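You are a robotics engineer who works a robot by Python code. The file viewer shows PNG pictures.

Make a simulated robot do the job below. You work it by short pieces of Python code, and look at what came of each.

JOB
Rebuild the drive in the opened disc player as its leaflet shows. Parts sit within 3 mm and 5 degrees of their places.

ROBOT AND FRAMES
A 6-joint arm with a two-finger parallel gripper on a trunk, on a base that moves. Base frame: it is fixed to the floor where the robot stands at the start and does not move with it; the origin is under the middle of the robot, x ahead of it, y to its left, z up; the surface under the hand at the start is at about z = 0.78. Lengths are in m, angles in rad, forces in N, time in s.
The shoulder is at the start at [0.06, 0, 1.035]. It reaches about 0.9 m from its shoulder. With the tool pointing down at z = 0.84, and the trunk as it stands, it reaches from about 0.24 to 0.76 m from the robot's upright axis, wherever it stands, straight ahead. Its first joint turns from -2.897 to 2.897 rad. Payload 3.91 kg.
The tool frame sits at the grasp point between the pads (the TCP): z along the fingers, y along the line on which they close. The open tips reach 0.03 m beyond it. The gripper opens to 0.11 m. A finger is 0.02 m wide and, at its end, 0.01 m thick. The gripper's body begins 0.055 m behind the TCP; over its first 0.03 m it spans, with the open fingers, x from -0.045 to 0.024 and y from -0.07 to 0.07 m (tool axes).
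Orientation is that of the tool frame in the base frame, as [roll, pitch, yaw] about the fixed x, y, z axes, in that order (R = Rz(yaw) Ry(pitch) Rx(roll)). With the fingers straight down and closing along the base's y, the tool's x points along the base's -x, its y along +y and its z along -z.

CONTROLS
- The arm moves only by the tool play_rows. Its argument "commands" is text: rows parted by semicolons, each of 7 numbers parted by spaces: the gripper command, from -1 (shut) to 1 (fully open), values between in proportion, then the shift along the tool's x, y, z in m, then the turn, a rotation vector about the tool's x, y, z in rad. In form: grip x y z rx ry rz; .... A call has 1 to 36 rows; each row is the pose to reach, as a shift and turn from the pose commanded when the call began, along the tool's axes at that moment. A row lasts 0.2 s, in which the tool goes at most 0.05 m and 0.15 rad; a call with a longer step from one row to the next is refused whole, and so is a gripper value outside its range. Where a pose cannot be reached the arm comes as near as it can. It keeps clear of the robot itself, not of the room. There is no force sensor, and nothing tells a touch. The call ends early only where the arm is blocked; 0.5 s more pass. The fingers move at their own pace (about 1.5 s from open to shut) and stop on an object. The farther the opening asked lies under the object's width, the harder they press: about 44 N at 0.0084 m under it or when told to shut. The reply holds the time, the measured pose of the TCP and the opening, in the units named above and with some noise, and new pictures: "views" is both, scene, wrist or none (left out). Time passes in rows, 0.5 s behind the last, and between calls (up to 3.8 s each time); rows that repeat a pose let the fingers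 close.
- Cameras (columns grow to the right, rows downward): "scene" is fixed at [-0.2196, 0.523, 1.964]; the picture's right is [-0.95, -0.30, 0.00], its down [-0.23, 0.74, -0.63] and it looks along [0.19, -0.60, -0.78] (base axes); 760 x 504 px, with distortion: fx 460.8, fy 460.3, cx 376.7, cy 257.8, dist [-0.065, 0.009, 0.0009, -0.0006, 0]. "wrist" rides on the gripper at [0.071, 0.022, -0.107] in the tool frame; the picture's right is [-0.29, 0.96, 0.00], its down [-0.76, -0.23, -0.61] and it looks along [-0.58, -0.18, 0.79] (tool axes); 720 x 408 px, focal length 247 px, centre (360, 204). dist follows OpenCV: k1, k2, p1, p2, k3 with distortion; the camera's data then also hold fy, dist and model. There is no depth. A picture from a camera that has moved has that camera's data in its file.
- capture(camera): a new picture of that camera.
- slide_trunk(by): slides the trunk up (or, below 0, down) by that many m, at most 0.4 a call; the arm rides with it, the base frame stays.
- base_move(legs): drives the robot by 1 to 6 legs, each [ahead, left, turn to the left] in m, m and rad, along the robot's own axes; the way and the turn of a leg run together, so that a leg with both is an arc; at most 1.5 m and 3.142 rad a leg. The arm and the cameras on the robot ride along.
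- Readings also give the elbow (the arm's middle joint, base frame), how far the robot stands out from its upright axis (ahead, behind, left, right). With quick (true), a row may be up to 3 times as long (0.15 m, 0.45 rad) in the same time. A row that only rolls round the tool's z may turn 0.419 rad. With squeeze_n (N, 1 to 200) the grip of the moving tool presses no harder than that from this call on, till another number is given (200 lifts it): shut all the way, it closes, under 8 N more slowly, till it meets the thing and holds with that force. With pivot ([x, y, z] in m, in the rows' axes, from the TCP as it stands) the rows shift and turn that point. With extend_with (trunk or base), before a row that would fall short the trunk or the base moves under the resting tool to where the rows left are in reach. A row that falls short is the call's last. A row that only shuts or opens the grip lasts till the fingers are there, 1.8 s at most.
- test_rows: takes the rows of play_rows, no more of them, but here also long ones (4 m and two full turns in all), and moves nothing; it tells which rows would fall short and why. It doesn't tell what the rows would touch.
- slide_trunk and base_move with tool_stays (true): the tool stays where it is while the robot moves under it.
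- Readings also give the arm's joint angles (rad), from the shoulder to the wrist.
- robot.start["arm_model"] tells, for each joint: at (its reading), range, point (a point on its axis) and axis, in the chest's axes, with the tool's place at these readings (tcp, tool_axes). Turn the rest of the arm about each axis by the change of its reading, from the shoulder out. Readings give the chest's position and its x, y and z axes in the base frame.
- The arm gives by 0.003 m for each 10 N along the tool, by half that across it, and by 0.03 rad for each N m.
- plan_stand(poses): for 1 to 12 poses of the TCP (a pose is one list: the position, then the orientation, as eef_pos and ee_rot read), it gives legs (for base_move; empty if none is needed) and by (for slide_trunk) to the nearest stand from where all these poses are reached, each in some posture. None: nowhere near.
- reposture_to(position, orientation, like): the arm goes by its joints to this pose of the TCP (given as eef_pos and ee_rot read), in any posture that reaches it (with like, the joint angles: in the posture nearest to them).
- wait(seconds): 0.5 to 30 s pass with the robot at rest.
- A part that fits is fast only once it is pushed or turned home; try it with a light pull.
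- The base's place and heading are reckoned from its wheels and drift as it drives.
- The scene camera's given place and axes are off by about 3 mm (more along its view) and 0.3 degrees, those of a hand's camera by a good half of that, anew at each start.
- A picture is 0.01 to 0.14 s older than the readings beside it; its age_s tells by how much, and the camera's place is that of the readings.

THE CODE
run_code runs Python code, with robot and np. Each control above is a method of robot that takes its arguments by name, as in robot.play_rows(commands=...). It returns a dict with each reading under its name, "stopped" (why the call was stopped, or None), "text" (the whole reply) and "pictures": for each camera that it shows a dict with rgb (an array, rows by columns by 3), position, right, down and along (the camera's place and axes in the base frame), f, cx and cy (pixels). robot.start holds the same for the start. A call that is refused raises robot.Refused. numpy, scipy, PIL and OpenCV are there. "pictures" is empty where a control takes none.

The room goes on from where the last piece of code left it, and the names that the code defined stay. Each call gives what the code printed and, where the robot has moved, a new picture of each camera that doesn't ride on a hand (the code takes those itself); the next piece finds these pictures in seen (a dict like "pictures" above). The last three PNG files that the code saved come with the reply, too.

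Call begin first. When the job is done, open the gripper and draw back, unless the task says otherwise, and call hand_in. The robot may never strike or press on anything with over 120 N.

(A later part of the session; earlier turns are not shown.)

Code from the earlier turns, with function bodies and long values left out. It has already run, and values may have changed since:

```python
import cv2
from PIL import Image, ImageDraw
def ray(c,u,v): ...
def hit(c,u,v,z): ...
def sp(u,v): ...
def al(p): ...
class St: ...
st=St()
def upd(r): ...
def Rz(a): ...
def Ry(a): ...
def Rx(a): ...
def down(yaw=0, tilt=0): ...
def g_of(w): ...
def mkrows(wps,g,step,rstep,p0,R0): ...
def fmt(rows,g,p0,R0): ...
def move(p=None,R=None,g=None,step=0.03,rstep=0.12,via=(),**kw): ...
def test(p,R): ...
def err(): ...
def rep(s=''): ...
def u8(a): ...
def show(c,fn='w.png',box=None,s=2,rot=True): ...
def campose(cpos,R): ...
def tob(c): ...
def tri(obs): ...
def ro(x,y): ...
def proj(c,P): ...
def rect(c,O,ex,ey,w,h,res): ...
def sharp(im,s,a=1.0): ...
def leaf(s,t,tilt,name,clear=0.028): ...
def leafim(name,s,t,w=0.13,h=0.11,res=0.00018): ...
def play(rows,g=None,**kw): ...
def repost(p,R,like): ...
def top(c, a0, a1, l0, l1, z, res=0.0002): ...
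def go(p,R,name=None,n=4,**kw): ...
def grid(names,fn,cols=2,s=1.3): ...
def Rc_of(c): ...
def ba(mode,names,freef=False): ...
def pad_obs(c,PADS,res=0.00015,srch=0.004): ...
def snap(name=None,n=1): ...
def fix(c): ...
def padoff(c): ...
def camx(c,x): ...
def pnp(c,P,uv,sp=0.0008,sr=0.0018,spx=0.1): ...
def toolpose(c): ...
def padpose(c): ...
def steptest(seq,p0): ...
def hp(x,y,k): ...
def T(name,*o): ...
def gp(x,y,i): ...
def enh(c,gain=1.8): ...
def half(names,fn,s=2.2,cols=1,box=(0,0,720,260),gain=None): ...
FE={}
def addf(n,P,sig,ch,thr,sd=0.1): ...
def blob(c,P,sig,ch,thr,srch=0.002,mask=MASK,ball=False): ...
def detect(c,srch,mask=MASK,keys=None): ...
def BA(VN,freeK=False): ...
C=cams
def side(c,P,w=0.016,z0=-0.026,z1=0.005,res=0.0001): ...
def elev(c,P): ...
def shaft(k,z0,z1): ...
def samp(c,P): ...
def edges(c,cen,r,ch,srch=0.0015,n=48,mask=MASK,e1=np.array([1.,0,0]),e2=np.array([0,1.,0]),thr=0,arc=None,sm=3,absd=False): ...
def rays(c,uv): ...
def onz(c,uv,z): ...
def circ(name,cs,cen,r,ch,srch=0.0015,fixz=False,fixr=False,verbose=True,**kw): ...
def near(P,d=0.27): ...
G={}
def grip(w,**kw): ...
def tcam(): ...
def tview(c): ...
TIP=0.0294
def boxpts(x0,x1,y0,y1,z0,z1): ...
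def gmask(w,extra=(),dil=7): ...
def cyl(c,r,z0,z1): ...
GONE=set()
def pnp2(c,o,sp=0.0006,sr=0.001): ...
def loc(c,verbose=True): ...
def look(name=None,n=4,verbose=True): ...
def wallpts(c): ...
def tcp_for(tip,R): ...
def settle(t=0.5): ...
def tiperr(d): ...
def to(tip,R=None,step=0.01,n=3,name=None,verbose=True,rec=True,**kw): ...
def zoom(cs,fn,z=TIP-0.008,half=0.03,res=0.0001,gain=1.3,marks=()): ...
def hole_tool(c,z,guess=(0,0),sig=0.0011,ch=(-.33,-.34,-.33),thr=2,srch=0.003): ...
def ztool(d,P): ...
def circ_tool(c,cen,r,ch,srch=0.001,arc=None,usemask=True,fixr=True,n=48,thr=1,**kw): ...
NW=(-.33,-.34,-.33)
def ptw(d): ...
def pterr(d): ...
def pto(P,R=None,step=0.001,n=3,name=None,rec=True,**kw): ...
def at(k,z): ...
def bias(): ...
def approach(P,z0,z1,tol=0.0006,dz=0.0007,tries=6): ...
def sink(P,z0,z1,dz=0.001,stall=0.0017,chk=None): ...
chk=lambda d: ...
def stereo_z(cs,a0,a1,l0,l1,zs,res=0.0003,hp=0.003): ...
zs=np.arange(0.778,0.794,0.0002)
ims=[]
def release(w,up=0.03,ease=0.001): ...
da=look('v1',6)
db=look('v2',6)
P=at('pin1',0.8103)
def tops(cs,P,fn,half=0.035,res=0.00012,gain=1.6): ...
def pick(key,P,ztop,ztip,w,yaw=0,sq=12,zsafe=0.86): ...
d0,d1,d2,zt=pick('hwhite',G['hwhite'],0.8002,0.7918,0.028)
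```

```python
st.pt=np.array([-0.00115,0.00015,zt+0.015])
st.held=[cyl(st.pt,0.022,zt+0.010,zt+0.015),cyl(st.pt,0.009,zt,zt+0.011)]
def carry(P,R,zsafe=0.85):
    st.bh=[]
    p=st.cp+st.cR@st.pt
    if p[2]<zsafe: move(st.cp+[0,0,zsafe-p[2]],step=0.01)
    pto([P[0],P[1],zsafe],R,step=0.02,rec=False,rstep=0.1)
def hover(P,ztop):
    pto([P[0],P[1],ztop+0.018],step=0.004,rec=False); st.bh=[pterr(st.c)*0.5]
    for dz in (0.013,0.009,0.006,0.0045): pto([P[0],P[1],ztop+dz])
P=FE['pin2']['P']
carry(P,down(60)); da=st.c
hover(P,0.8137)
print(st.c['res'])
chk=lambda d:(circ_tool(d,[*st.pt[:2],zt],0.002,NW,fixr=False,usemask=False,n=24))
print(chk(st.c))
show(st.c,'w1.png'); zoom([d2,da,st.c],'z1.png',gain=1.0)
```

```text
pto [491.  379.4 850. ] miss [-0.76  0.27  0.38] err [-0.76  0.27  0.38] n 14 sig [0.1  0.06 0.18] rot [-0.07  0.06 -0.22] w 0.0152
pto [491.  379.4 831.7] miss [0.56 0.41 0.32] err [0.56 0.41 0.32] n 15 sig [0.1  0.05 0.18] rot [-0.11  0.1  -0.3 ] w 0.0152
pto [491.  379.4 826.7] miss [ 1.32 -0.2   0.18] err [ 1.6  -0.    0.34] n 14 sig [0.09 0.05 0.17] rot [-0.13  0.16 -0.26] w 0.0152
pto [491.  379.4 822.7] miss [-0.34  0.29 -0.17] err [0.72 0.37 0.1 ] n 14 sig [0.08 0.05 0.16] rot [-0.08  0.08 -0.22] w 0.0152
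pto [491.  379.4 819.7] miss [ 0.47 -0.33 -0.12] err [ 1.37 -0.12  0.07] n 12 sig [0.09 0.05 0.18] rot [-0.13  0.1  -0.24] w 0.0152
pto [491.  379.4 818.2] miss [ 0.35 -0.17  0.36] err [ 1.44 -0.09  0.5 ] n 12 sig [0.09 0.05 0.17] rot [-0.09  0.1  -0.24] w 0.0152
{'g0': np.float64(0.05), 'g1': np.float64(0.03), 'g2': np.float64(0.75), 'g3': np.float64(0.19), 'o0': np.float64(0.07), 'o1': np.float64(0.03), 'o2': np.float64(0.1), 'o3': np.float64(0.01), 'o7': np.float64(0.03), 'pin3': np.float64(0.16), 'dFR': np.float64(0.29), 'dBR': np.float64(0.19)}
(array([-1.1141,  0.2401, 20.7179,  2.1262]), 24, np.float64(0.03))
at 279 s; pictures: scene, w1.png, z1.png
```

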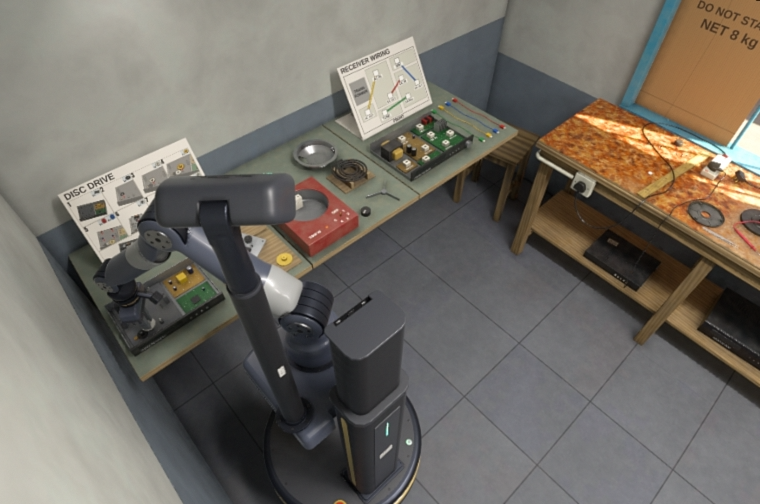

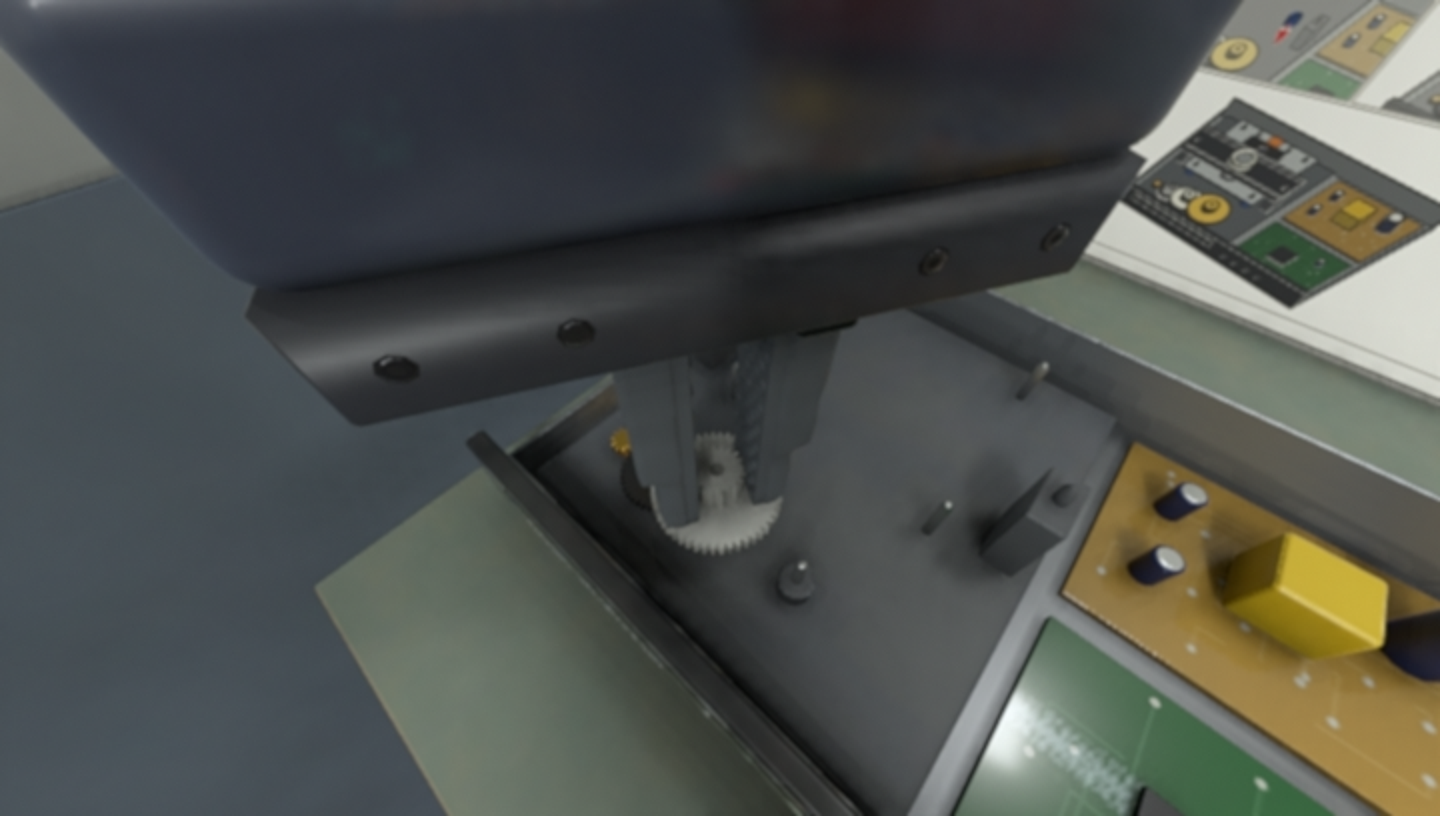

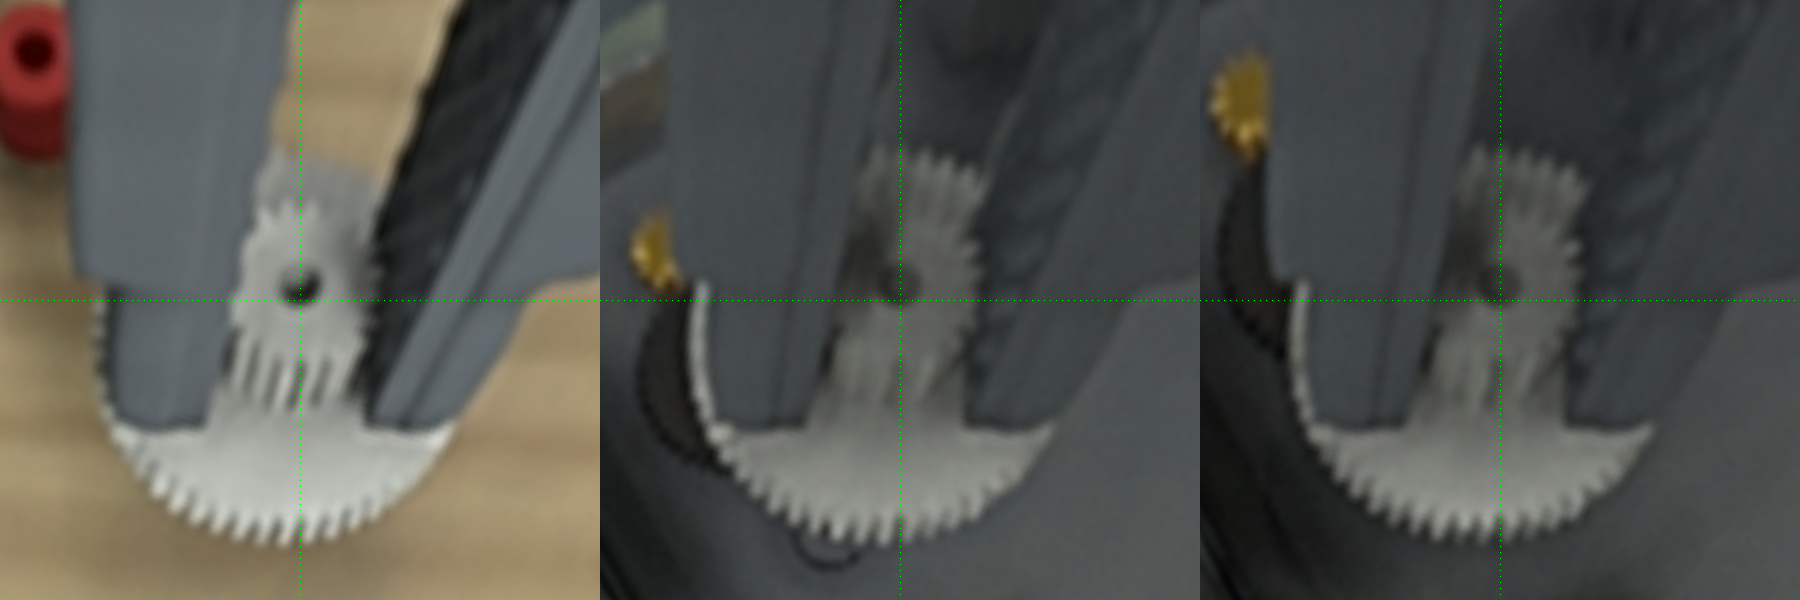

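```python
GONE.add('pin2')
approach(P,0.8170,0.8143)
ok=sink(P,0.8143,0.7985)
print(chk(st.c)); zoom([da,st.c],'z1.png',gain=1.5)
```

```text
pto [491.  379.4 817. ] miss [-0.15 -0.36 -0.53] err [ 1.06 -0.34 -0.26] n 12 sig [0.09 0.05 0.16] rot [-0.07  0.06 -0.27] w 0.0152
pto [491.  379.4 816.3] miss [-0.12 -0.36  0.16] err [ 1.04 -0.46  0.25] n 12 sig [0.09 0.05 0.16] rot [-0.08  0.06 -0.28] w 0.0152
pto [491.  379.4 815.6] miss [ 0.44 -0.97  0.1 ] err [ 1.59 -1.2   0.24] n 12 sig [0.09 0.05 0.16] rot [-0.08  0.07 -0.24] w 0.0152
pto [491.  379.4 815.6] miss [ 0.46 -0.99  0.05] err [ 1.75 -1.56  0.22] n 12 sig [0.09 0.05 0.16] rot [-0.09  0.06 -0.24] w 0.0152
pto [491.  379.4 815.6] miss [-0.81  0.22  0.36] err [ 0.66 -0.73  0.55] n 12 sig [0.09 0.05 0.15] rot [-0.09  0.06 -0.24] w 0.0152
pto [491.  379.4 815.6] miss [ 0.09 -0.43 -0.74] err [ 1.28 -1.33 -0.42] n 12 sig [0.08 0.05 0.16] rot [-0.15  0.11 -0.26] w 0.0152
pto [491.  379.4 814.9] miss [-0.28  1.01 -0.71] err [ 0.93 -0.08 -0.65] n 12 sig [0.09 0.05 0.15] rot [-0.1   0.09 -0.21] w 0.0152
pto [491.  379.4 814.9] miss [-0.97  0.53 -0.09] err [ 0.16 -0.24 -0.26] n 12 sig [0.09 0.05 0.16] rot [-0.12  0.14 -0.2 ] w 0.0152
pto [491.  379.4 814.9] miss [-0.19  0.03  0.05] err [ 0.61 -0.58 -0.17] n 12 sig [0.08 0.05 0.15] rot [-0.11  0.08 -0.24] w 0.0152
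pto [491.  379.4 814.3] miss [ 0.39  0.8  -0.25] err [ 1.09  0.22 -0.46] n 12 sig [0.08 0.04 0.15] rot [-0.09  0.07 -0.23] w 0.0152
pto [491.  379.4 814.3] miss [1.01 0.28 0.36] err [1.8  0.02 0.04] n 12 sig [0.09 0.05 0.16] rot [-0.02  0.13 -0.24] w 0.0152
pto [491.  379.4 814.3] miss [0.23 0.26 0.18] err [ 1.37  0.11 -0.05] n 12 sig [0.08 0.05 0.15] rot [-0.1   0.11 -0.24] w 0.0152
pto [491.  379.4 813.3] miss [ 0.29 -0.99  0.24] err [ 1.51 -1.    0.08] n 12 sig [0.08 0.05 0.16] rot [-0.11  0.06 -0.28] w 0.0152
pto [491.  379.4 812.3] miss [ 1.1  -1.61  0.28] err [ 2.31 -1.62  0.12] n 12 sig [0.09 0.05 0.17] rot [-0.14  0.12 -0.28] w 0.0152
pto [491.  379.4 811.3] miss [ 1.53 -0.77  0.49] err [ 2.74 -0.79  0.33] n 12 sig [0.08 0.05 0.15] rot [-0.14  0.1  -0.25] w 0.0152
pto [491.  379.4 810.3] miss [ 0.65 -0.08  0.7 ] err [ 1.86 -0.09  0.53] n 12 sig [0.09 0.04 0.15] rot [-0.1   0.08 -0.22] w 0.0152
pto [491.  379.4 809.3] miss [0.57 0.04 0.03] err [ 1.78  0.03 -0.13] n 12 sig [0.08 0.05 0.15] rot [-0.07  0.12 -0.22] w 0.0152
pto [491.  379.4 808.3] miss [0.6  0.08 0.  ] err [ 1.82  0.07 -0.16] n 12 sig [0.08 0.04 0.15] rot [-0.06  0.03 -0.24] w 0.0152
pto [491.  379.4 807.3] miss [0.59 0.09 1.04] err [1.8  0.07 0.87] n 12 sig [0.08 0.04 0.15] rot [-0.06  0.03 -0.24] w 0.0152
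pto [491.  379.4 806.3] miss [0.49 0.22 0.34] err [1.7  0.21 0.18] n 12 sig [0.08 0.05 0.15] rot [-0.09  0.16 -0.23] w 0.0152
pto [491.  379.4 805.3] miss [0.64 0.09 0.82] err [1.86 0.07 0.66] n 12 sig [0.08 0.04 0.14] rot [ 0.04  0.18 -0.22] w 0.0152
pto [491.  379.4 804.3] miss [ 0.45 -0.01  0.95] err [ 1.67 -0.02  0.79] n 12 sig [0.08 0.04 0.14] rot [ 0.04 -0.01 -0.22] w 0.0152
pto [491.  379.4 803.3] miss [0.28 0.01 1.51] err [ 1.49 -0.01  1.34] n 12 sig [0.07 0.04 0.14] rot [ 0.03 -0.06 -0.22] w 0.0152
pto [491.  379.4 802.3] miss [ 0.76 -0.05  1.08] err [ 1.98 -0.06  0.92] n 11 sig [0.08 0.04 0.16] rot [ 0.05  0.14 -0.25] w 0.0152
pto [491.  379.4 801.3] miss [ 0.32 -0.01  1.03] err [ 1.53 -0.03  0.87] n 11 sig [0.08 0.04 0.14] rot [ 0.02 -0.02 -0.21] w 0.0152
pto [491.  379.4 800.3] miss [ 0.23 -0.02  0.46] err [ 1.44 -0.04  0.3 ] n 11 sig [0.08 0.04 0.14] rot [ 0.03 -0.01 -0.2 ] w 0.0152
pto [491.  379.4 799.3] miss [ 0.29 -0.04  1.22] err [ 1.5  -0.05  1.05] n 11 sig [0.08 0.04 0.14] rot [ 0.16  0.03 -0.2 ] w 0.0152
pto [491.  379.4 798.5] miss [ 0.24 -0.01  1.36] err [ 1.46 -0.03  1.2 ] n 11 sig [0.08 0.04 0.14] rot [ 0.04 -0.04 -0.22] w 0.0152
(array([-0.983 ,  0.2787, 20.7179,  2.2356]), 21, np.float64(0.04))
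at 306 s; pictures: scene, z1.png
```

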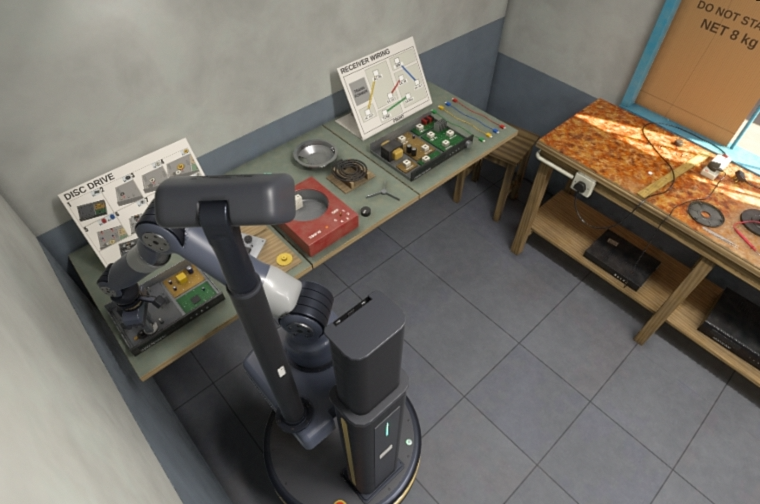

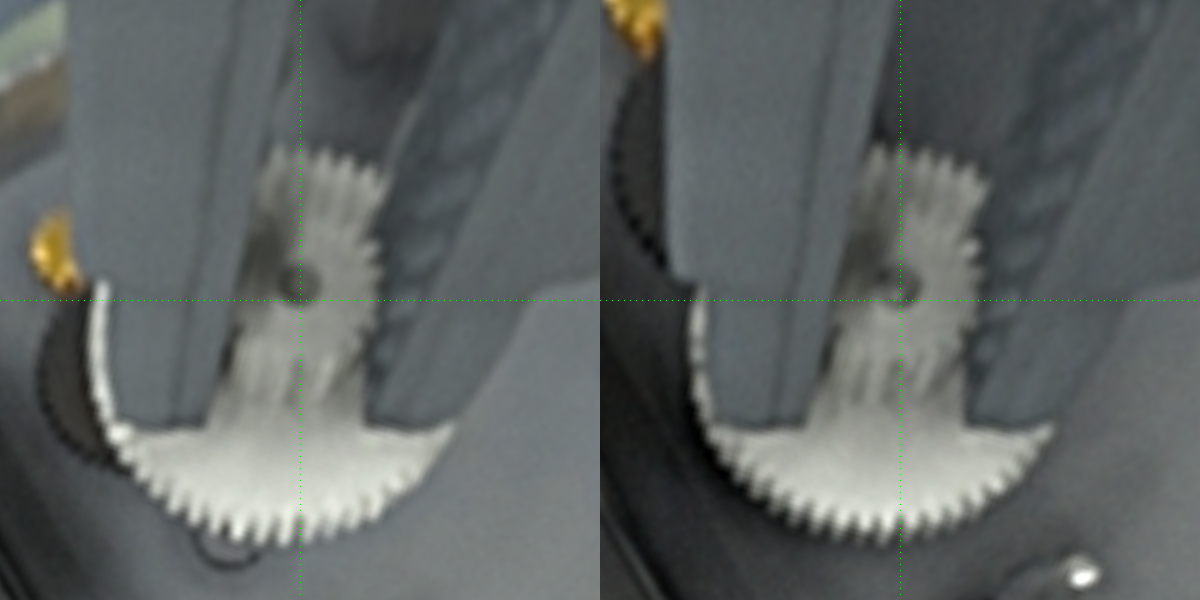

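```python
pto(at('pin2',0.7973),rec=False)
release(0.021,0.05,0.002); GONE.discard('pin2')
grip(0.05); da=look('v1',6)
go([0.52,0.34,0.885],down(0)); db=look('v2',6)
circ('rim far',[da,db],at('pin2',0.8038),0.02037,(0,0,1),0.001,mask=gmask(0.05),arc=lambda t:t>-0.1)
tops([da,db],at('pin2',0.8038),'t1.png',gain=1.2,half=0.055,res=0.00016)
```

```text
pto [491.  379.4 797.3] miss [0.18 0.01 1.99] err [ 1.39 -0.01  1.83] n 11 sig [0.08 0.04 0.14] rot [ 0.09 -0.09 -0.21] w 0.0152
loc n 16 med 0.06 tip [490.38 377.79 856.79] sig [0.09 0.06 0.15] tip-cmd [ 1.07 -0.58  1.01] rot [-0.23  0.11 -0.23]
 p [0.5211 0.3389 0.885 ] err mm [ 1.1 -1.1  0. ] deg [-0.03  0.11  0.3 ] w 0.0503 q [-0.56  0.81  0.    1.36  0.    0.96  0.58] t 316.0
loc n 23 med 0.07 tip [520.62 340.16 855.38] sig [0.06 0.05 0.11] tip-cmd [ 0.62  0.16 -0.22] rot [-0.05  0.09  0.16]
rim far [490.89 379.88 804.2   20.5 ] views 2 n 52 mad 0.056
at 316 s; pictures: scene, t1.png
```

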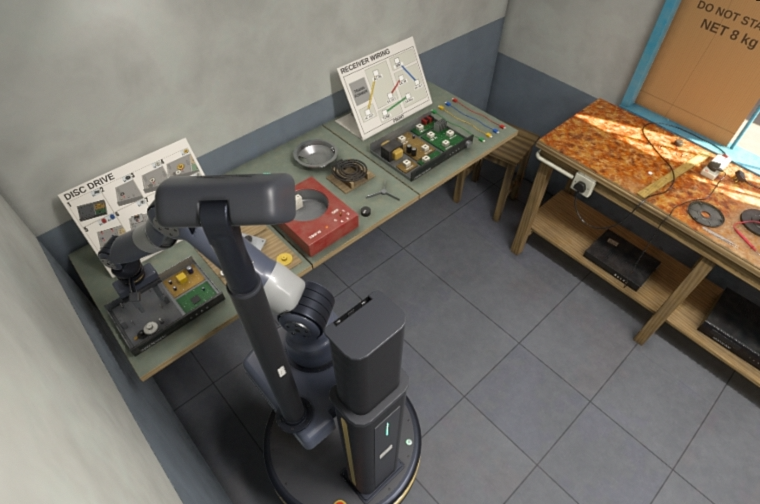

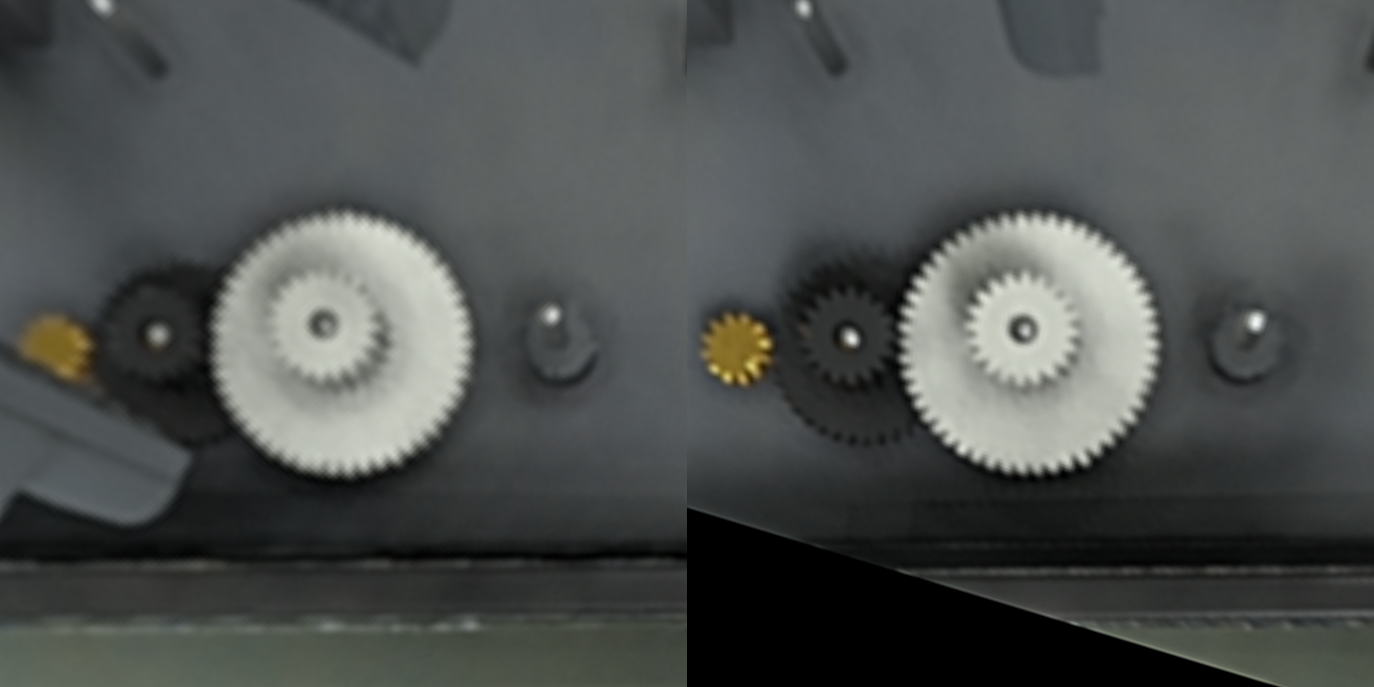

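```python
GONE.add('pin2')
d0,d1,d2,zt=pick('hyellow',G['hyellow'],0.8002,0.7918,0.030)
print(zt,d0['res'],d1['res'])
for d in (d0,d1,d2):
    Pt=ztool(d0,[*G['hyellow'][:2],0.8002]); z=Pt[2] if d is d0 else zt; g0=Pt[:2] if d is d0 else (Pt[0],0)
    print(Pt*1000,'hole',circ_tool(d,[*g0,z],0.002,NW,fixr=False,usemask=False,n=24),'rim',circ_tool(d,[*g0,z+0.0105],0.02622,(1,0,-1),fixr=False,n=96))
zoom([d0,d1,d2],'z1.png',gain=1.0,half=0.035)
```

```text
to [454.7 -67.9 821.8] miss [-0.54  0.27 -0.45] n 3 sig [0.17 0.12 0.28] rot [ 0.15  0.   -0.13] w 0.0297
to [454.7 -67.9 811.8] miss [ 0.91  0.82 -0.82] n 3 sig [0.17 0.11 0.25] rot [ 0.1   0.04 -0.1 ] w 0.0297
to [454.7 -67.9 803.8] miss [0.21 0.04 0.  ] n 3 sig [0.16 0.1  0.24] rot [ 0.14 -0.05 -0.14] w 0.0297
to [454.7 -67.9 795.8] miss [0.83 0.05 1.58] n 2 sig [0.16 0.11 0.24] rot [ 0.05  0.09 -0.08] w 0.0297
to [454.7 -67.9 791.8] miss [-0.62  0.55  0.55] n 3 sig [0.16 0.11 0.22] rot [ 0.13  0.1  -0.1 ] w 0.0297
width 0.0173
loc n 2 med 0.31 tip [454.23 -67.07 791.55] sig [0.35 0.3  0.38] tip-cmd [ 0.23  1.46 -0.33] rot [ 0.12  0.09 -0.09]
loc n 2 med 0.345 tip [454.9  -69.12 822.59] sig [0.33 0.26 0.43] tip-cmd [ 0.9  -0.59 -0.29] rot [ 0.18  0.13 -0.14]
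width 0.0173
0.02074603764340614 {'hyellow': np.float64(0.13), 'hred2': np.float64(0.24), 'hblue1': np.float64(0.23)} {'hred2': np.float64(0.12), 'hblue1': np.float64(0.5)}
[-0.6068 -0.5357 21.5512] hole (array([-0.9081, -0.7153, 21.5512,  2.0591]), 24, np.float64(0.03)) rim (array([-0.8889, -0.7303, 32.0512, 26.3422]), 53, np.float64(0.07))
[-0.6068 -0.5357 21.5512] hole (array([-0.3688,  0.3508, 20.746 ,  2.0323]), 24, np.float64(0.04)) rim (array([-0.4843,  0.328 , 31.246 , 26.2785]), 56, np.float64(0.07))
[-0.6068 -0.5357 21.5512] hole (array([-0.4015,  0.3891, 20.746 ,  2.0396]), 24, np.float64(0.03)) rim (array([-0.0241,  0.4303, 31.246 , 26.2628]), 58, np.float64(0.08))
at 334 s; pictures: scene
```

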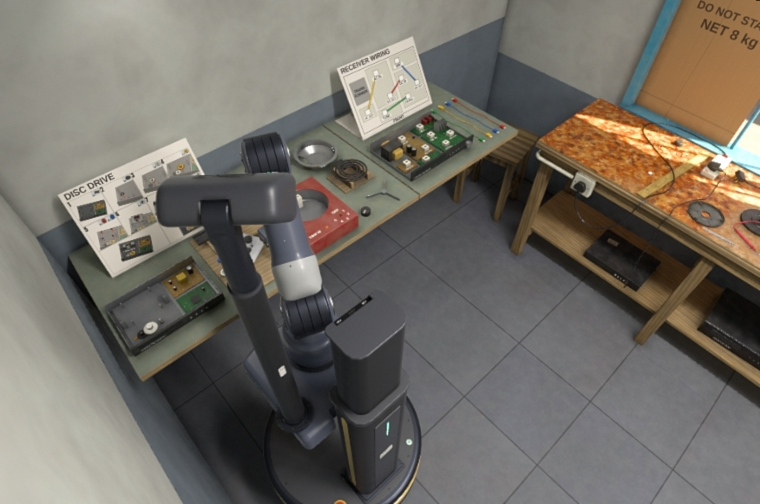

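```python
zt=0.0209; st.pt=np.array([-0.00045,0.0003,zt+0.015])
st.held=[cyl(st.pt,0.028,zt+0.010,zt+0.015),cyl(st.pt,0.010,zt,zt+0.011)]
P=FE['pin3']['P']
carry(P,down(0),0.855); da=st.c
hover(P,0.8182); print(chk(st.c))
GONE.add('pin3')
approach(P,0.8215,0.8188,tol=0.0008)
ok=sink(P,0.8188,0.8018,stall=0.0019)
print(chk(st.c)); zoom([d2,da,st.c],'z2.png',gain=1.0,half=0.035)
```

```text
pto [491.2 344.9 855. ] miss [ 1.33  0.06 -0.44] err [ 1.33  0.06 -0.44] n 19 sig [0.08 0.07 0.12] rot [-0.01  0.18 -0.12] w 0.0173
pto [491.2 344.9 836.2] miss [ 1.03 -0.75  0.15] err [ 1.03 -0.75  0.15] n 18 sig [0.08 0.07 0.11] rot [ 0.03  0.14 -0.1 ] w 0.0173
pto [491.2 344.9 831.2] miss [ 0.73 -0.68 -0.1 ] err [ 1.24 -1.05 -0.02] n 18 sig [0.08 0.07 0.11] rot [ 0.04  0.1  -0.11] w 0.0173
pto [491.2 344.9 827.2] miss [-0.67  0.01 -0.02] err [ 0.27 -0.76  0.  ] n 18 sig [0.07 0.06 0.11] rot [ 0.05  0.12 -0.1 ] w 0.0173
pto [491.2 344.9 824.2] miss [-0.26 -0.1   0.12] err [ 0.38 -0.87  0.13] n 19 sig [0.07 0.06 0.1 ] rot [ 0.03  0.12 -0.07] w 0.0173
pto [491.2 344.9 822.7] miss [-0.33  0.15  0.68] err [ 0.21 -0.66  0.74] n 18 sig [0.07 0.06 0.1 ] rot [-0.01  0.11 -0.1 ] w 0.0173
(array([-0.4253,  0.3761, 20.9   ,  1.9171]), 24, np.float64(0.02))
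pto [491.2 344.9 821.5] miss [ 0.33 -0.25  0.32] err [ 0.74 -1.    0.62] n 18 sig [0.07 0.06 0.1 ] rot [ 0.07  0.16 -0.1 ] w 0.0173
pto [491.2 344.9 820.8] miss [ 0.18 -0.02 -0.4 ] err [ 0.7  -0.86  0.01] n 18 sig [0.07 0.06 0.1 ] rot [ 0.04  0.09 -0.1 ] w 0.0173
pto [491.2 344.9 820.1] miss [ 0.17 -0.04  0.32] err [ 0.76 -0.9   0.61] n 18 sig [0.07 0.06 0.1 ] rot [ 0.04  0.09 -0.09] w 0.0173
pto [491.2 344.9 819.4] miss [-0.39 -0.15 -0.33] err [ 0.23 -1.02  0.08] n 18 sig [0.07 0.05 0.09] rot [ 0.06  0.16 -0.08] w 0.0173
pto [491.2 344.9 818.8] miss [ 0.35 -0.56 -0.67] err [ 0.86 -1.48 -0.35] n 19 sig [0.07 0.05 0.09] rot [ 0.01  0.13 -0.1 ] w 0.0173
pto [491.2 344.9 817.8] miss [-0.52  0.25  0.57] err [ 0.11 -0.86  0.67] n 18 sig [0.06 0.06 0.1 ] rot [ 0.05  0.13 -0.11] w 0.0173
pto [491.2 344.9 816.8] miss [-0.35  0.33  0.26] err [ 0.28 -0.79  0.36] n 18 sig [0.06 0.05 0.09] rot [ 0.03  0.17 -0.11] w 0.0173
pto [491.2 344.9 815.8] miss [-0.46  0.46  0.27] err [ 0.17 -0.66  0.37] n 18 sig [0.06 0.05 0.09] rot [ 0.01  0.09 -0.09] w 0.0173
pto [491.2 344.9 814.8] miss [-0.37  0.74 -0.12] err [ 0.26 -0.38 -0.02] n 17 sig [0.08 0.06 0.1 ] rot [ 0.03  0.1  -0.11] w 0.0173
pto [491.2 344.9 813.8] miss [-0.38  0.7   0.78] err [ 0.24 -0.41  0.88] n 17 sig [0.07 0.05 0.1 ] rot [ 0.01  0.09 -0.1 ] w 0.0173
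pto [491.2 344.9 812.8] miss [ 0.21  0.32 -0.  ] err [ 0.84 -0.8   0.09] n 17 sig [0.06 0.05 0.09] rot [ 0.06  0.13 -0.08] w 0.0173
pto [491.2 344.9 811.8] miss [0.14 0.56 0.31] err [ 0.77 -0.56  0.4 ] n 17 sig [0.07 0.06 0.1 ] rot [ 0.09  0.17 -0.08] w 0.0173
pto [491.2 344.9 810.8] miss [0.12 0.63 0.24] err [ 0.74 -0.49  0.34] n 17 sig [0.07 0.06 0.11] rot [ 0.06  0.17 -0.11] w 0.0173
pto [491.2 344.9 809.8] miss [-0.13  0.75  0.14] err [ 0.5  -0.36  0.23] n 17 sig [0.06 0.05 0.09] rot [ 0.06  0.17 -0.09] w 0.0173
pto [491.2 344.9 808.8] miss [-0.12  0.72  0.13] err [ 0.51 -0.4   0.22] n 17 sig [0.07 0.05 0.1 ] rot [ 0.01  0.15 -0.08] w 0.0173
pto [491.2 344.9 807.8] miss [0.4  0.28 0.26] err [ 1.02 -0.84  0.36] n 17 sig [0.07 0.05 0.1 ] rot [ 0.05  0.17 -0.09] w 0.0173
pto [491.2 344.9 806.8] miss [0.35 0.49 0.31] err [ 0.98 -0.63  0.41] n 16 sig [0.06 0.05 0.09] rot [ 0.04  0.15 -0.09] w 0.0173
pto [491.2 344.9 805.8] miss [0.14 0.6  0.5 ] err [ 0.77 -0.52  0.59] n 16 sig [0.06 0.05 0.08] rot [ 0.04  0.14 -0.07] w 0.0173
pto [491.2 344.9 804.8] miss [0.47 0.26 0.6 ] err [ 1.1  -0.86  0.7 ] n 15 sig [0.07 0.05 0.09] rot [ 0.04  0.22 -0.12] w 0.0173
pto [491.2 344.9 803.8] miss [0.39 0.33 0.57] err [ 1.01 -0.79  0.66] n 15 sig [0.05 0.05 0.08] rot [-0.    0.12 -0.08] w 0.0173
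pto [491.2 344.9 802.8] miss [0.34 0.41 1.61] err [ 0.96 -0.71  1.71] n 15 sig [0.06 0.05 0.09] rot [-0.    0.09 -0.07] w 0.0173
pto [491.2 344.9 801.8] miss [0.18 0.64 2.51] err [ 0.81 -0.47  2.61] n 15 sig [0.06 0.05 0.09] rot [-0.07 -0.09 -0.1 ] w 0.0173
STALL
(array([ 0.017 ,  0.2011, 20.9   ,  2.4592]), 21, np.float64(0.08))
at 370 s; pictures: scene
```

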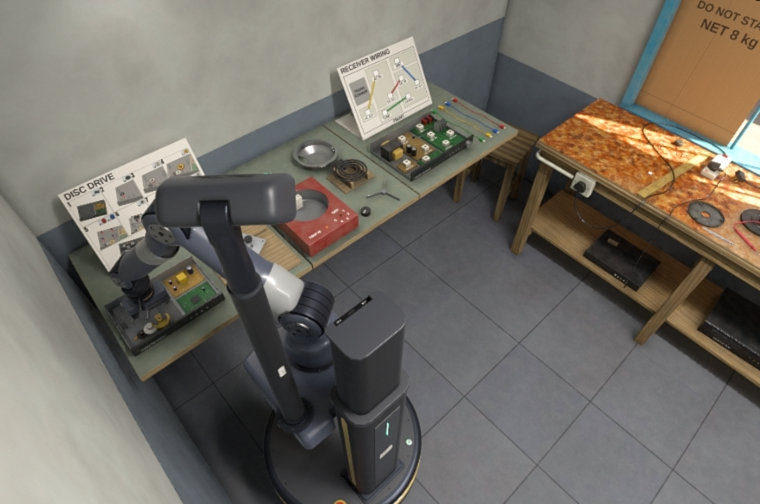

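```python
release(0.023,0.05,0.002)
grip(0.06); da=look('v1',6)
go([0.53,0.38,0.885],down(0)); db=look('v2',6)
circ('rim far',[da,db],at('pin3',0.8087),0.02622,(1,0,-1),0.001,mask=gmask(0.06),arc=lambda t:t>-0.1)
circ('white rim far',[da,db],at('pin2',0.8041),0.02037,(0,0,1),0.001,mask=gmask(0.06),arc=lambda t:t>-0.1)
tops([da,db],at('pin2',0.8038),'t2.png',gain=1.2,half=0.065,res=0.00018)
```

```text
loc n 15 med 0.1 tip [490.31 345.78 861.35] sig [0.09 0.08 0.15] tip-cmd [0.2  0.11 1.15] rot [-0.11  0.14 -0.11]
 p [0.5319 0.3794 0.8842] err mm [ 1.86 -0.64 -0.8 ] deg [-0.03  0.29 -0.04] w 0.0601 q [-0.62  0.88  0.    1.23  0.    1.03  0.63] t 378.0
loc n 18 med 0.08 tip [531.35 379.11 854.64] sig [0.09 0.08 0.17] tip-cmd [ 1.35 -0.89 -0.96] rot [-0.13  0.26 -0.1 ]
rim far [491.68 345.46 808.23  26.57] views 2 n 53 mad 0.048
white rim far [490.76 379.6  804.53  20.64] views 2 n 32 mad 0.077
at 378 s; pictures: scene, t2.png
```

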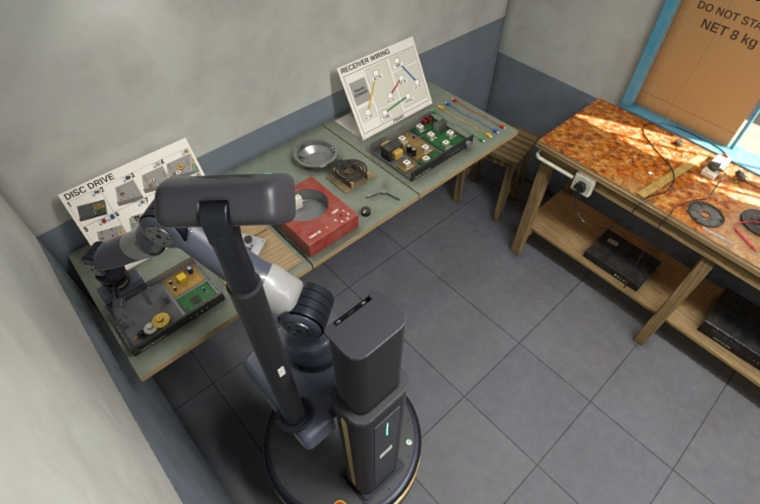

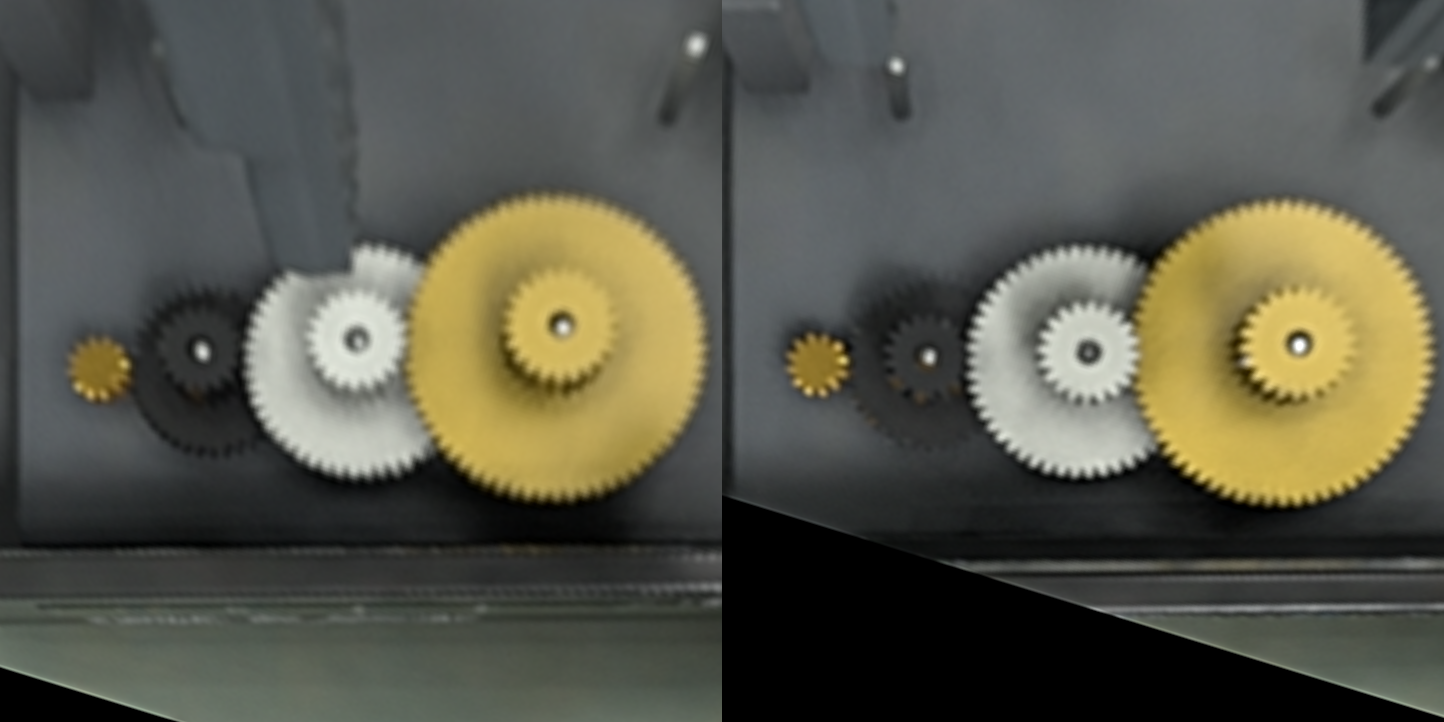

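```python
def damper_pick(key,P,ch,yaw=0):
    global zt
    d0,d1,d2,zt=pick(key,P,0.7975,0.7875,0.025,yaw=yaw,sq=8)
    print('zt',zt,ztool(d0,[P[0],P[1],0.7975])*1000)
    out=[]
    for d in (d0,d1,d2):
        Pt=ztool(d0,[P[0],P[1],0.7975]); z=Pt[2] if d is d0 else zt; g0=Pt[:2] if d is d0 else (Pt[0],0)
        h=circ_tool(d,[*g0,z],0.0025,ch,fixr=False,usemask=False,n=24); print('hole',h); out.append(h[0])
    return d0,d1,d2,out
Pr1=FE['hred1']['P']+[0.0003,0.0002,0]
d0,d1,d2,hs=damper_pick('hred1',Pr1,(-1,0,0))
zoom([d0,d1,d2],'z3.png',gain=1.3,half=0.02,res=0.00007,z=zt)
```

```text
to [425.7 115.8 817.5] miss [ 0.42 -1.57  1.41] n 8 sig [0.15 0.07 0.21] rot [-0.07  0.09  0.15] w 0.025
to [425.7 115.8 807.5] miss [0.9  0.1  0.53] n 7 sig [0.16 0.07 0.2 ] rot [-0.09  0.08  0.16] w 0.025
to [425.7 115.8 799.5] miss [-0.25  0.02 -0.84] n 5 sig [0.19 0.13 0.24] rot [-0.03  0.11  0.15] w 0.025
to [425.7 115.8 791.5] miss [-0.56 -0.27  0.22] n 3 sig [0.28 0.22 0.29] rot [-0.04  0.2   0.14] w 0.025
to [425.7 115.8 787.5] miss [ 0.38  0.13 -0.02] n 3 sig [0.23 0.16 0.23] rot [0.02 0.22 0.16] w 0.025
width 0.0126
loc n 2 med 0.05500000000000001 tip [425.32 115.   788.16] sig [0.29 0.24 0.32] tip-cmd [-0.02 -1.57  1.38] rot [-0.03  0.12  0.17]
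loc n 6 med 0.095 tip [425.5  116.54 818.26] sig [0.17 0.08 0.22] tip-cmd [ 0.16 -0.04  0.48] rot [0.03 0.08 0.2 ]
width 0.0126
zt 0.020060845314223374 [ 0.4146 -0.1245 19.3773]
hole (array([ 0.2342, -0.0208, 19.3773,  2.6206]), 24, np.float64(0.04))
hole (array([-0.2027, -0.0518, 20.0608,  2.5361]), 13, np.float64(0.03))
hole (array([-0.2045, -0.0796, 20.0608,  2.5247]), 16, np.float64(0.04))
at 396 s; pictures: scene, z3.png
```

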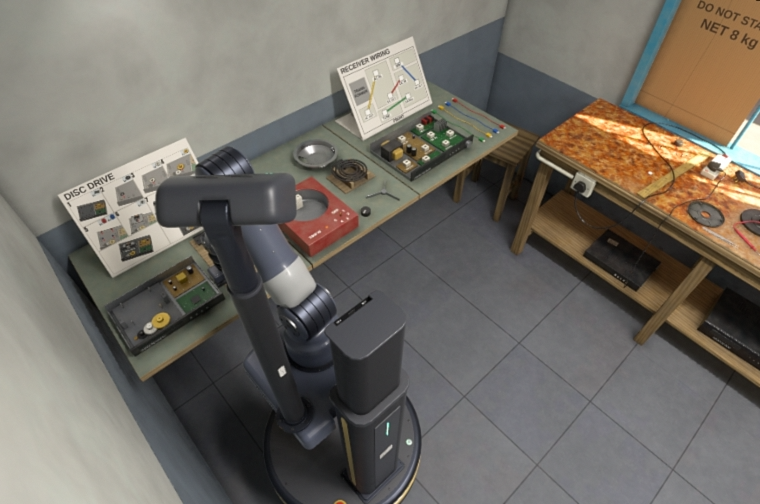

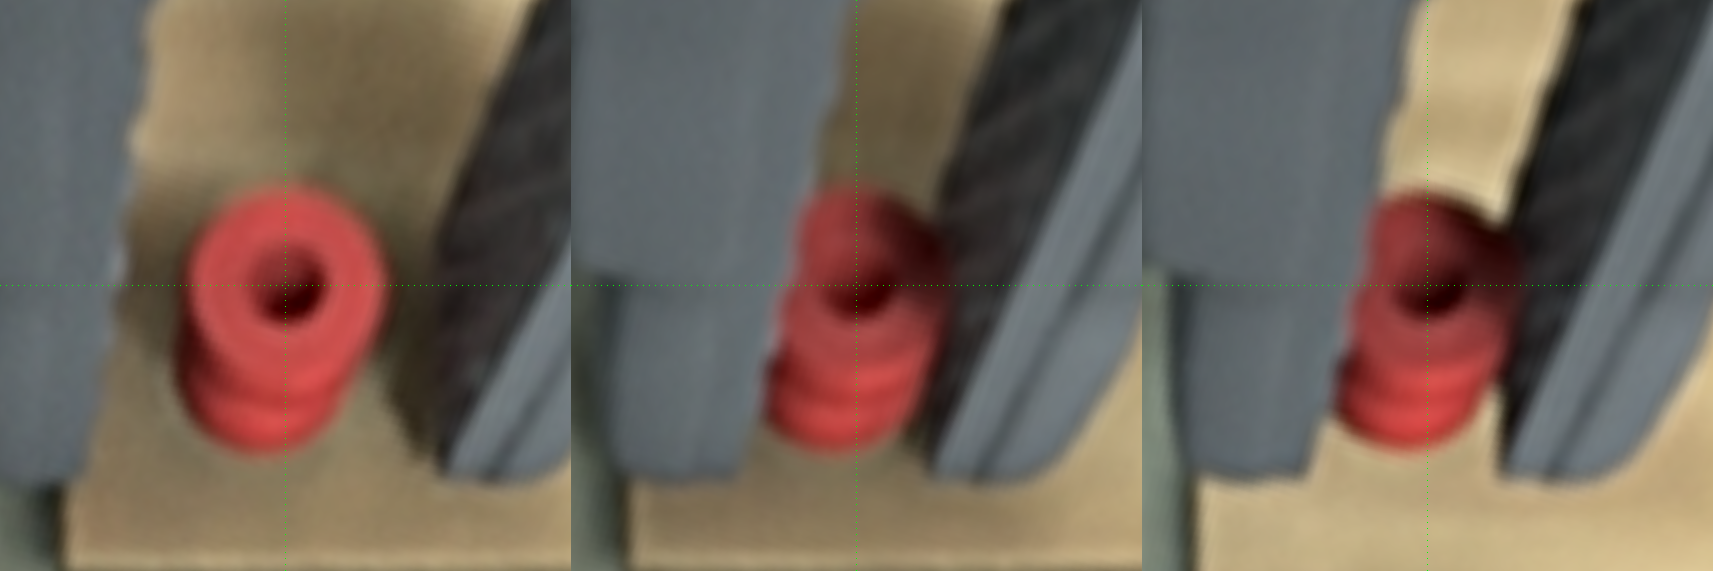

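```python
def damper_place(key,yaw,xy,z,ch):
    st.pt=np.array([xy[0],xy[1],z+0.0122]); st.held=[cyl(st.pt,0.008,z,z+0.0122)]
    P=FE[key]['P']
    carry(P,down(yaw),0.85); da=st.c
    hover(P,0.8172); db=st.c
    print(st.c['res']); print(circ_tool(st.c,[*xy,z],0.0025,ch,fixr=False,usemask=False,n=24))
    GONE.add(key)
    approach(P,0.8205,0.8177,tol=0.0008)
    ok=sink(P,0.8177,0.8120,stall=0.0019)
    if ok: ok=sink(P,0.8120,0.797,dz=0.002,stall=0.0019)
    if ok: ok=sink(P,0.797,0.792,dz=0.001,stall=0.0019)
    print('bottom at',ptw(st.c)*1000)
    return da,db,st.c
cs=damper_place('dBL',0,(0,0),0.0197,(-1,0,0))
zoom(cs,'z4.png',gain=1.6,half=0.02,res=0.00007,z=zt); show(st.c,'w2.png')
```

```text
pto [620.8 412.9 850. ] miss [ 0.94  0.25 -0.04] err [ 0.94  0.25 -0.04] n 14 sig [0.08 0.08 0.16] rot [-0.04  0.14  0.22] w 0.0126
pto [620.8 412.9 835.2] miss [-0.77 -0.4  -0.35] err [-0.77 -0.4  -0.35] n 11 sig [0.09 0.11 0.19] rot [-0.05  0.08  0.25] w 0.0126
pto [620.8 412.9 830.2] miss [ 0.48 -1.49  0.69] err [ 0.1  -1.69  0.51] n 11 sig [0.09 0.11 0.19] rot [-0.03  0.07  0.24] w 0.0126
pto [620.8 412.9 826.2] miss [ 1.35 -0.55  0.64] err [ 1.25 -1.63  0.87] n 12 sig [0.09 0.1  0.18] rot [-0.04  0.16  0.17] w 0.0126
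pto [620.8 412.9 823.2] miss [0.91 0.37 0.77] err [ 1.43 -0.95  1.29] n 10 sig [0.09 0.11 0.18] rot [-0.03  0.16  0.18] w 0.0126
pto [620.8 412.9 821.7] miss [ 0.57 -0.15  0.09] err [ 1.44 -1.32  0.92] n 10 sig [0.09 0.11 0.18] rot [-0.03  0.13  0.17] w 0.0126
{'g0': np.float64(0.08), 'g1': np.float64(0.02), 'g2': np.float64(0.04), 'g3': np.float64(0.06), 'o0': np.float64(0.01), 'o1': np.float64(0.04), 'o3': np.float64(0.06), 'o4': np.float64(0.02), 'dFR': np.float64(0.47), 'dBR': np.float64(0.26)}
(array([ 0.317 , -0.088 , 19.7   ,  2.2557]), 24, np.float64(0.12))
pto [620.8 412.9 820.5] miss [ 0.58 -0.1   0.15] err [ 1.66 -1.33  1.01] n 10 sig [0.09 0.12 0.21] rot [-0.03  0.09  0.22] w 0.0126
pto [620.8 412.9 819.8] miss [ 0.05  0.64 -0.33] err [ 1.33 -0.62  0.57] n 10 sig [0.08 0.11 0.17] rot [-0.05  0.12  0.19] w 0.0126
pto [620.8 412.9 819.1] miss [-0.42  0.11 -0.73] err [ 0.94 -0.98  0.1 ] n 10 sig [0.09 0.11 0.17] rot [-0.07  0.16  0.19] w 0.0126
pto [620.8 412.9 818.4] miss [-0.42  0.11 -0.05] err [ 0.84 -0.92  0.55] n 10 sig [0.09 0.11 0.17] rot [-0.07  0.16  0.19] w 0.0126
pto [620.8 412.9 817.7] miss [-0.42  0.13  0.65] err [ 0.71 -0.84  1.23] n 10 sig [0.09 0.11 0.17] rot [-0.07  0.16  0.19] w 0.0126
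pto [620.8 412.9 816.7] miss [-0.22  0.33 -0.44] err [ 0.75 -0.6   0.33] n 10 sig [0.09 0.1  0.17] rot [-0.03  0.1   0.22] w 0.0126
pto [620.8 412.9 815.7] miss [ 0.7  -0.23 -0.55] err [ 1.67 -1.15  0.22] n 10 sig [0.09 0.1  0.17] rot [-0.04  0.12  0.22] w 0.0126
pto [620.8 412.9 814.7] miss [-0.36 -0.19 -1.12] err [ 0.61 -1.11 -0.35] n 10 sig [0.08 0.11 0.17] rot [-0.03  0.    0.23] w 0.0126
pto [620.8 412.9 813.7] miss [ 0.13 -0.09 -0.97] err [ 1.1  -1.02 -0.21] n 10 sig [0.09 0.1  0.17] rot [-0.04  0.08  0.21] w 0.0126
pto [620.8 412.9 812.7] miss [ 0.25 -0.01 -1.06] err [ 1.22 -0.93 -0.3 ] n 10 sig [0.08 0.1  0.16] rot [-0.01  0.09  0.22] w 0.0126
pto [620.8 412.9 812. ] miss [ 0.45  0.2  -0.38] err [ 1.42 -0.72  0.38] n 10 sig [0.09 0.11 0.17] rot [-0.    0.11  0.22] w 0.0126
pto [620.8 412.9 810. ] miss [ 0.64  0.24 -0.24] err [ 1.61 -0.68  0.52] n 11 sig [0.08 0.1  0.16] rot [-0.04  0.11  0.22] w 0.0126
pto [620.8 412.9 808. ] miss [ 0.35  0.06 -0.09] err [ 1.32 -0.86  0.67] n 10 sig [0.09 0.11 0.17] rot [-0.07  0.09  0.24] w 0.0126
pto [620.8 412.9 806. ] miss [0.42 0.49 0.01] err [ 1.39 -0.43  0.78] n 10 sig [0.08 0.1  0.16] rot [-0.09  0.03  0.21] w 0.0126
pto [620.8 412.9 804. ] miss [ 0.27  0.14 -0.9 ] err [ 1.24 -0.78 -0.14] n 10 sig [0.08 0.1  0.16] rot [-0.01  0.01  0.21] w 0.0126
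pto [620.8 412.9 802. ] miss [ 0.21 -0.02 -0.36] err [ 1.18 -0.94  0.41] n 9 sig [0.08 0.1  0.17] rot [-0.01  0.07  0.24] w 0.0126
pto [620.8 412.9 800. ] miss [ 0.75  0.2  -0.75] err [ 1.72 -0.72  0.02] n 9 sig [0.09 0.12 0.17] rot [-0.06  0.1   0.18] w 0.0126
pto [620.8 412.9 798. ] miss [0.37 0.42 0.27] err [ 1.34 -0.5   1.04] n 10 sig [0.08 0.12 0.17] rot [-0.19  0.05  0.2 ] w 0.0126
pto [620.8 412.9 797. ] miss [ 0.44  0.34 -0.9 ] err [ 1.41 -0.58 -0.13] n 6 sig [0.1  0.17 0.21] rot [-0.13  0.17  0.22] w 0.0126
pto [620.8 412.9 796. ] miss [ 0.57  0.48 -0.63] err [ 1.54 -0.44  0.14] n 6 sig [0.1  0.18 0.2 ] rot [-0.05  0.19  0.21] w 0.0126
pto [620.8 412.9 795. ] miss [0.63 0.47 0.31] err [ 1.6  -0.45  1.08] n 6 sig [0.1  0.18 0.2 ] rot [-0.05  0.19  0.19] w 0.0126
pto [620.8 412.9 794. ] miss [0.58 0.39 0.61] err [ 1.55 -0.53  1.38] n 6 sig [0.08 0.2  0.21] rot [-0.05  0.14  0.24] w 0.0126
pto [620.8 412.9 793. ] miss [0.67 0.51 1.88] err [ 1.64 -0.41  2.65] n 6 sig [0.09 0.17 0.2 ] rot [ 0.03 -0.11  0.16] w 0.0126
pto [620.8 412.9 792. ] miss [0.63 0.58 2.93] err [ 1.6  -0.34  3.7 ] n 6 sig [0.1  0.17 0.2 ] rot [ 0.04 -0.12  0.17] w 0.0126
STALL
bottom at [621.3794 413.4642 794.9343]
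at 435 s; pictures: scene, z4.png, w2.png
```

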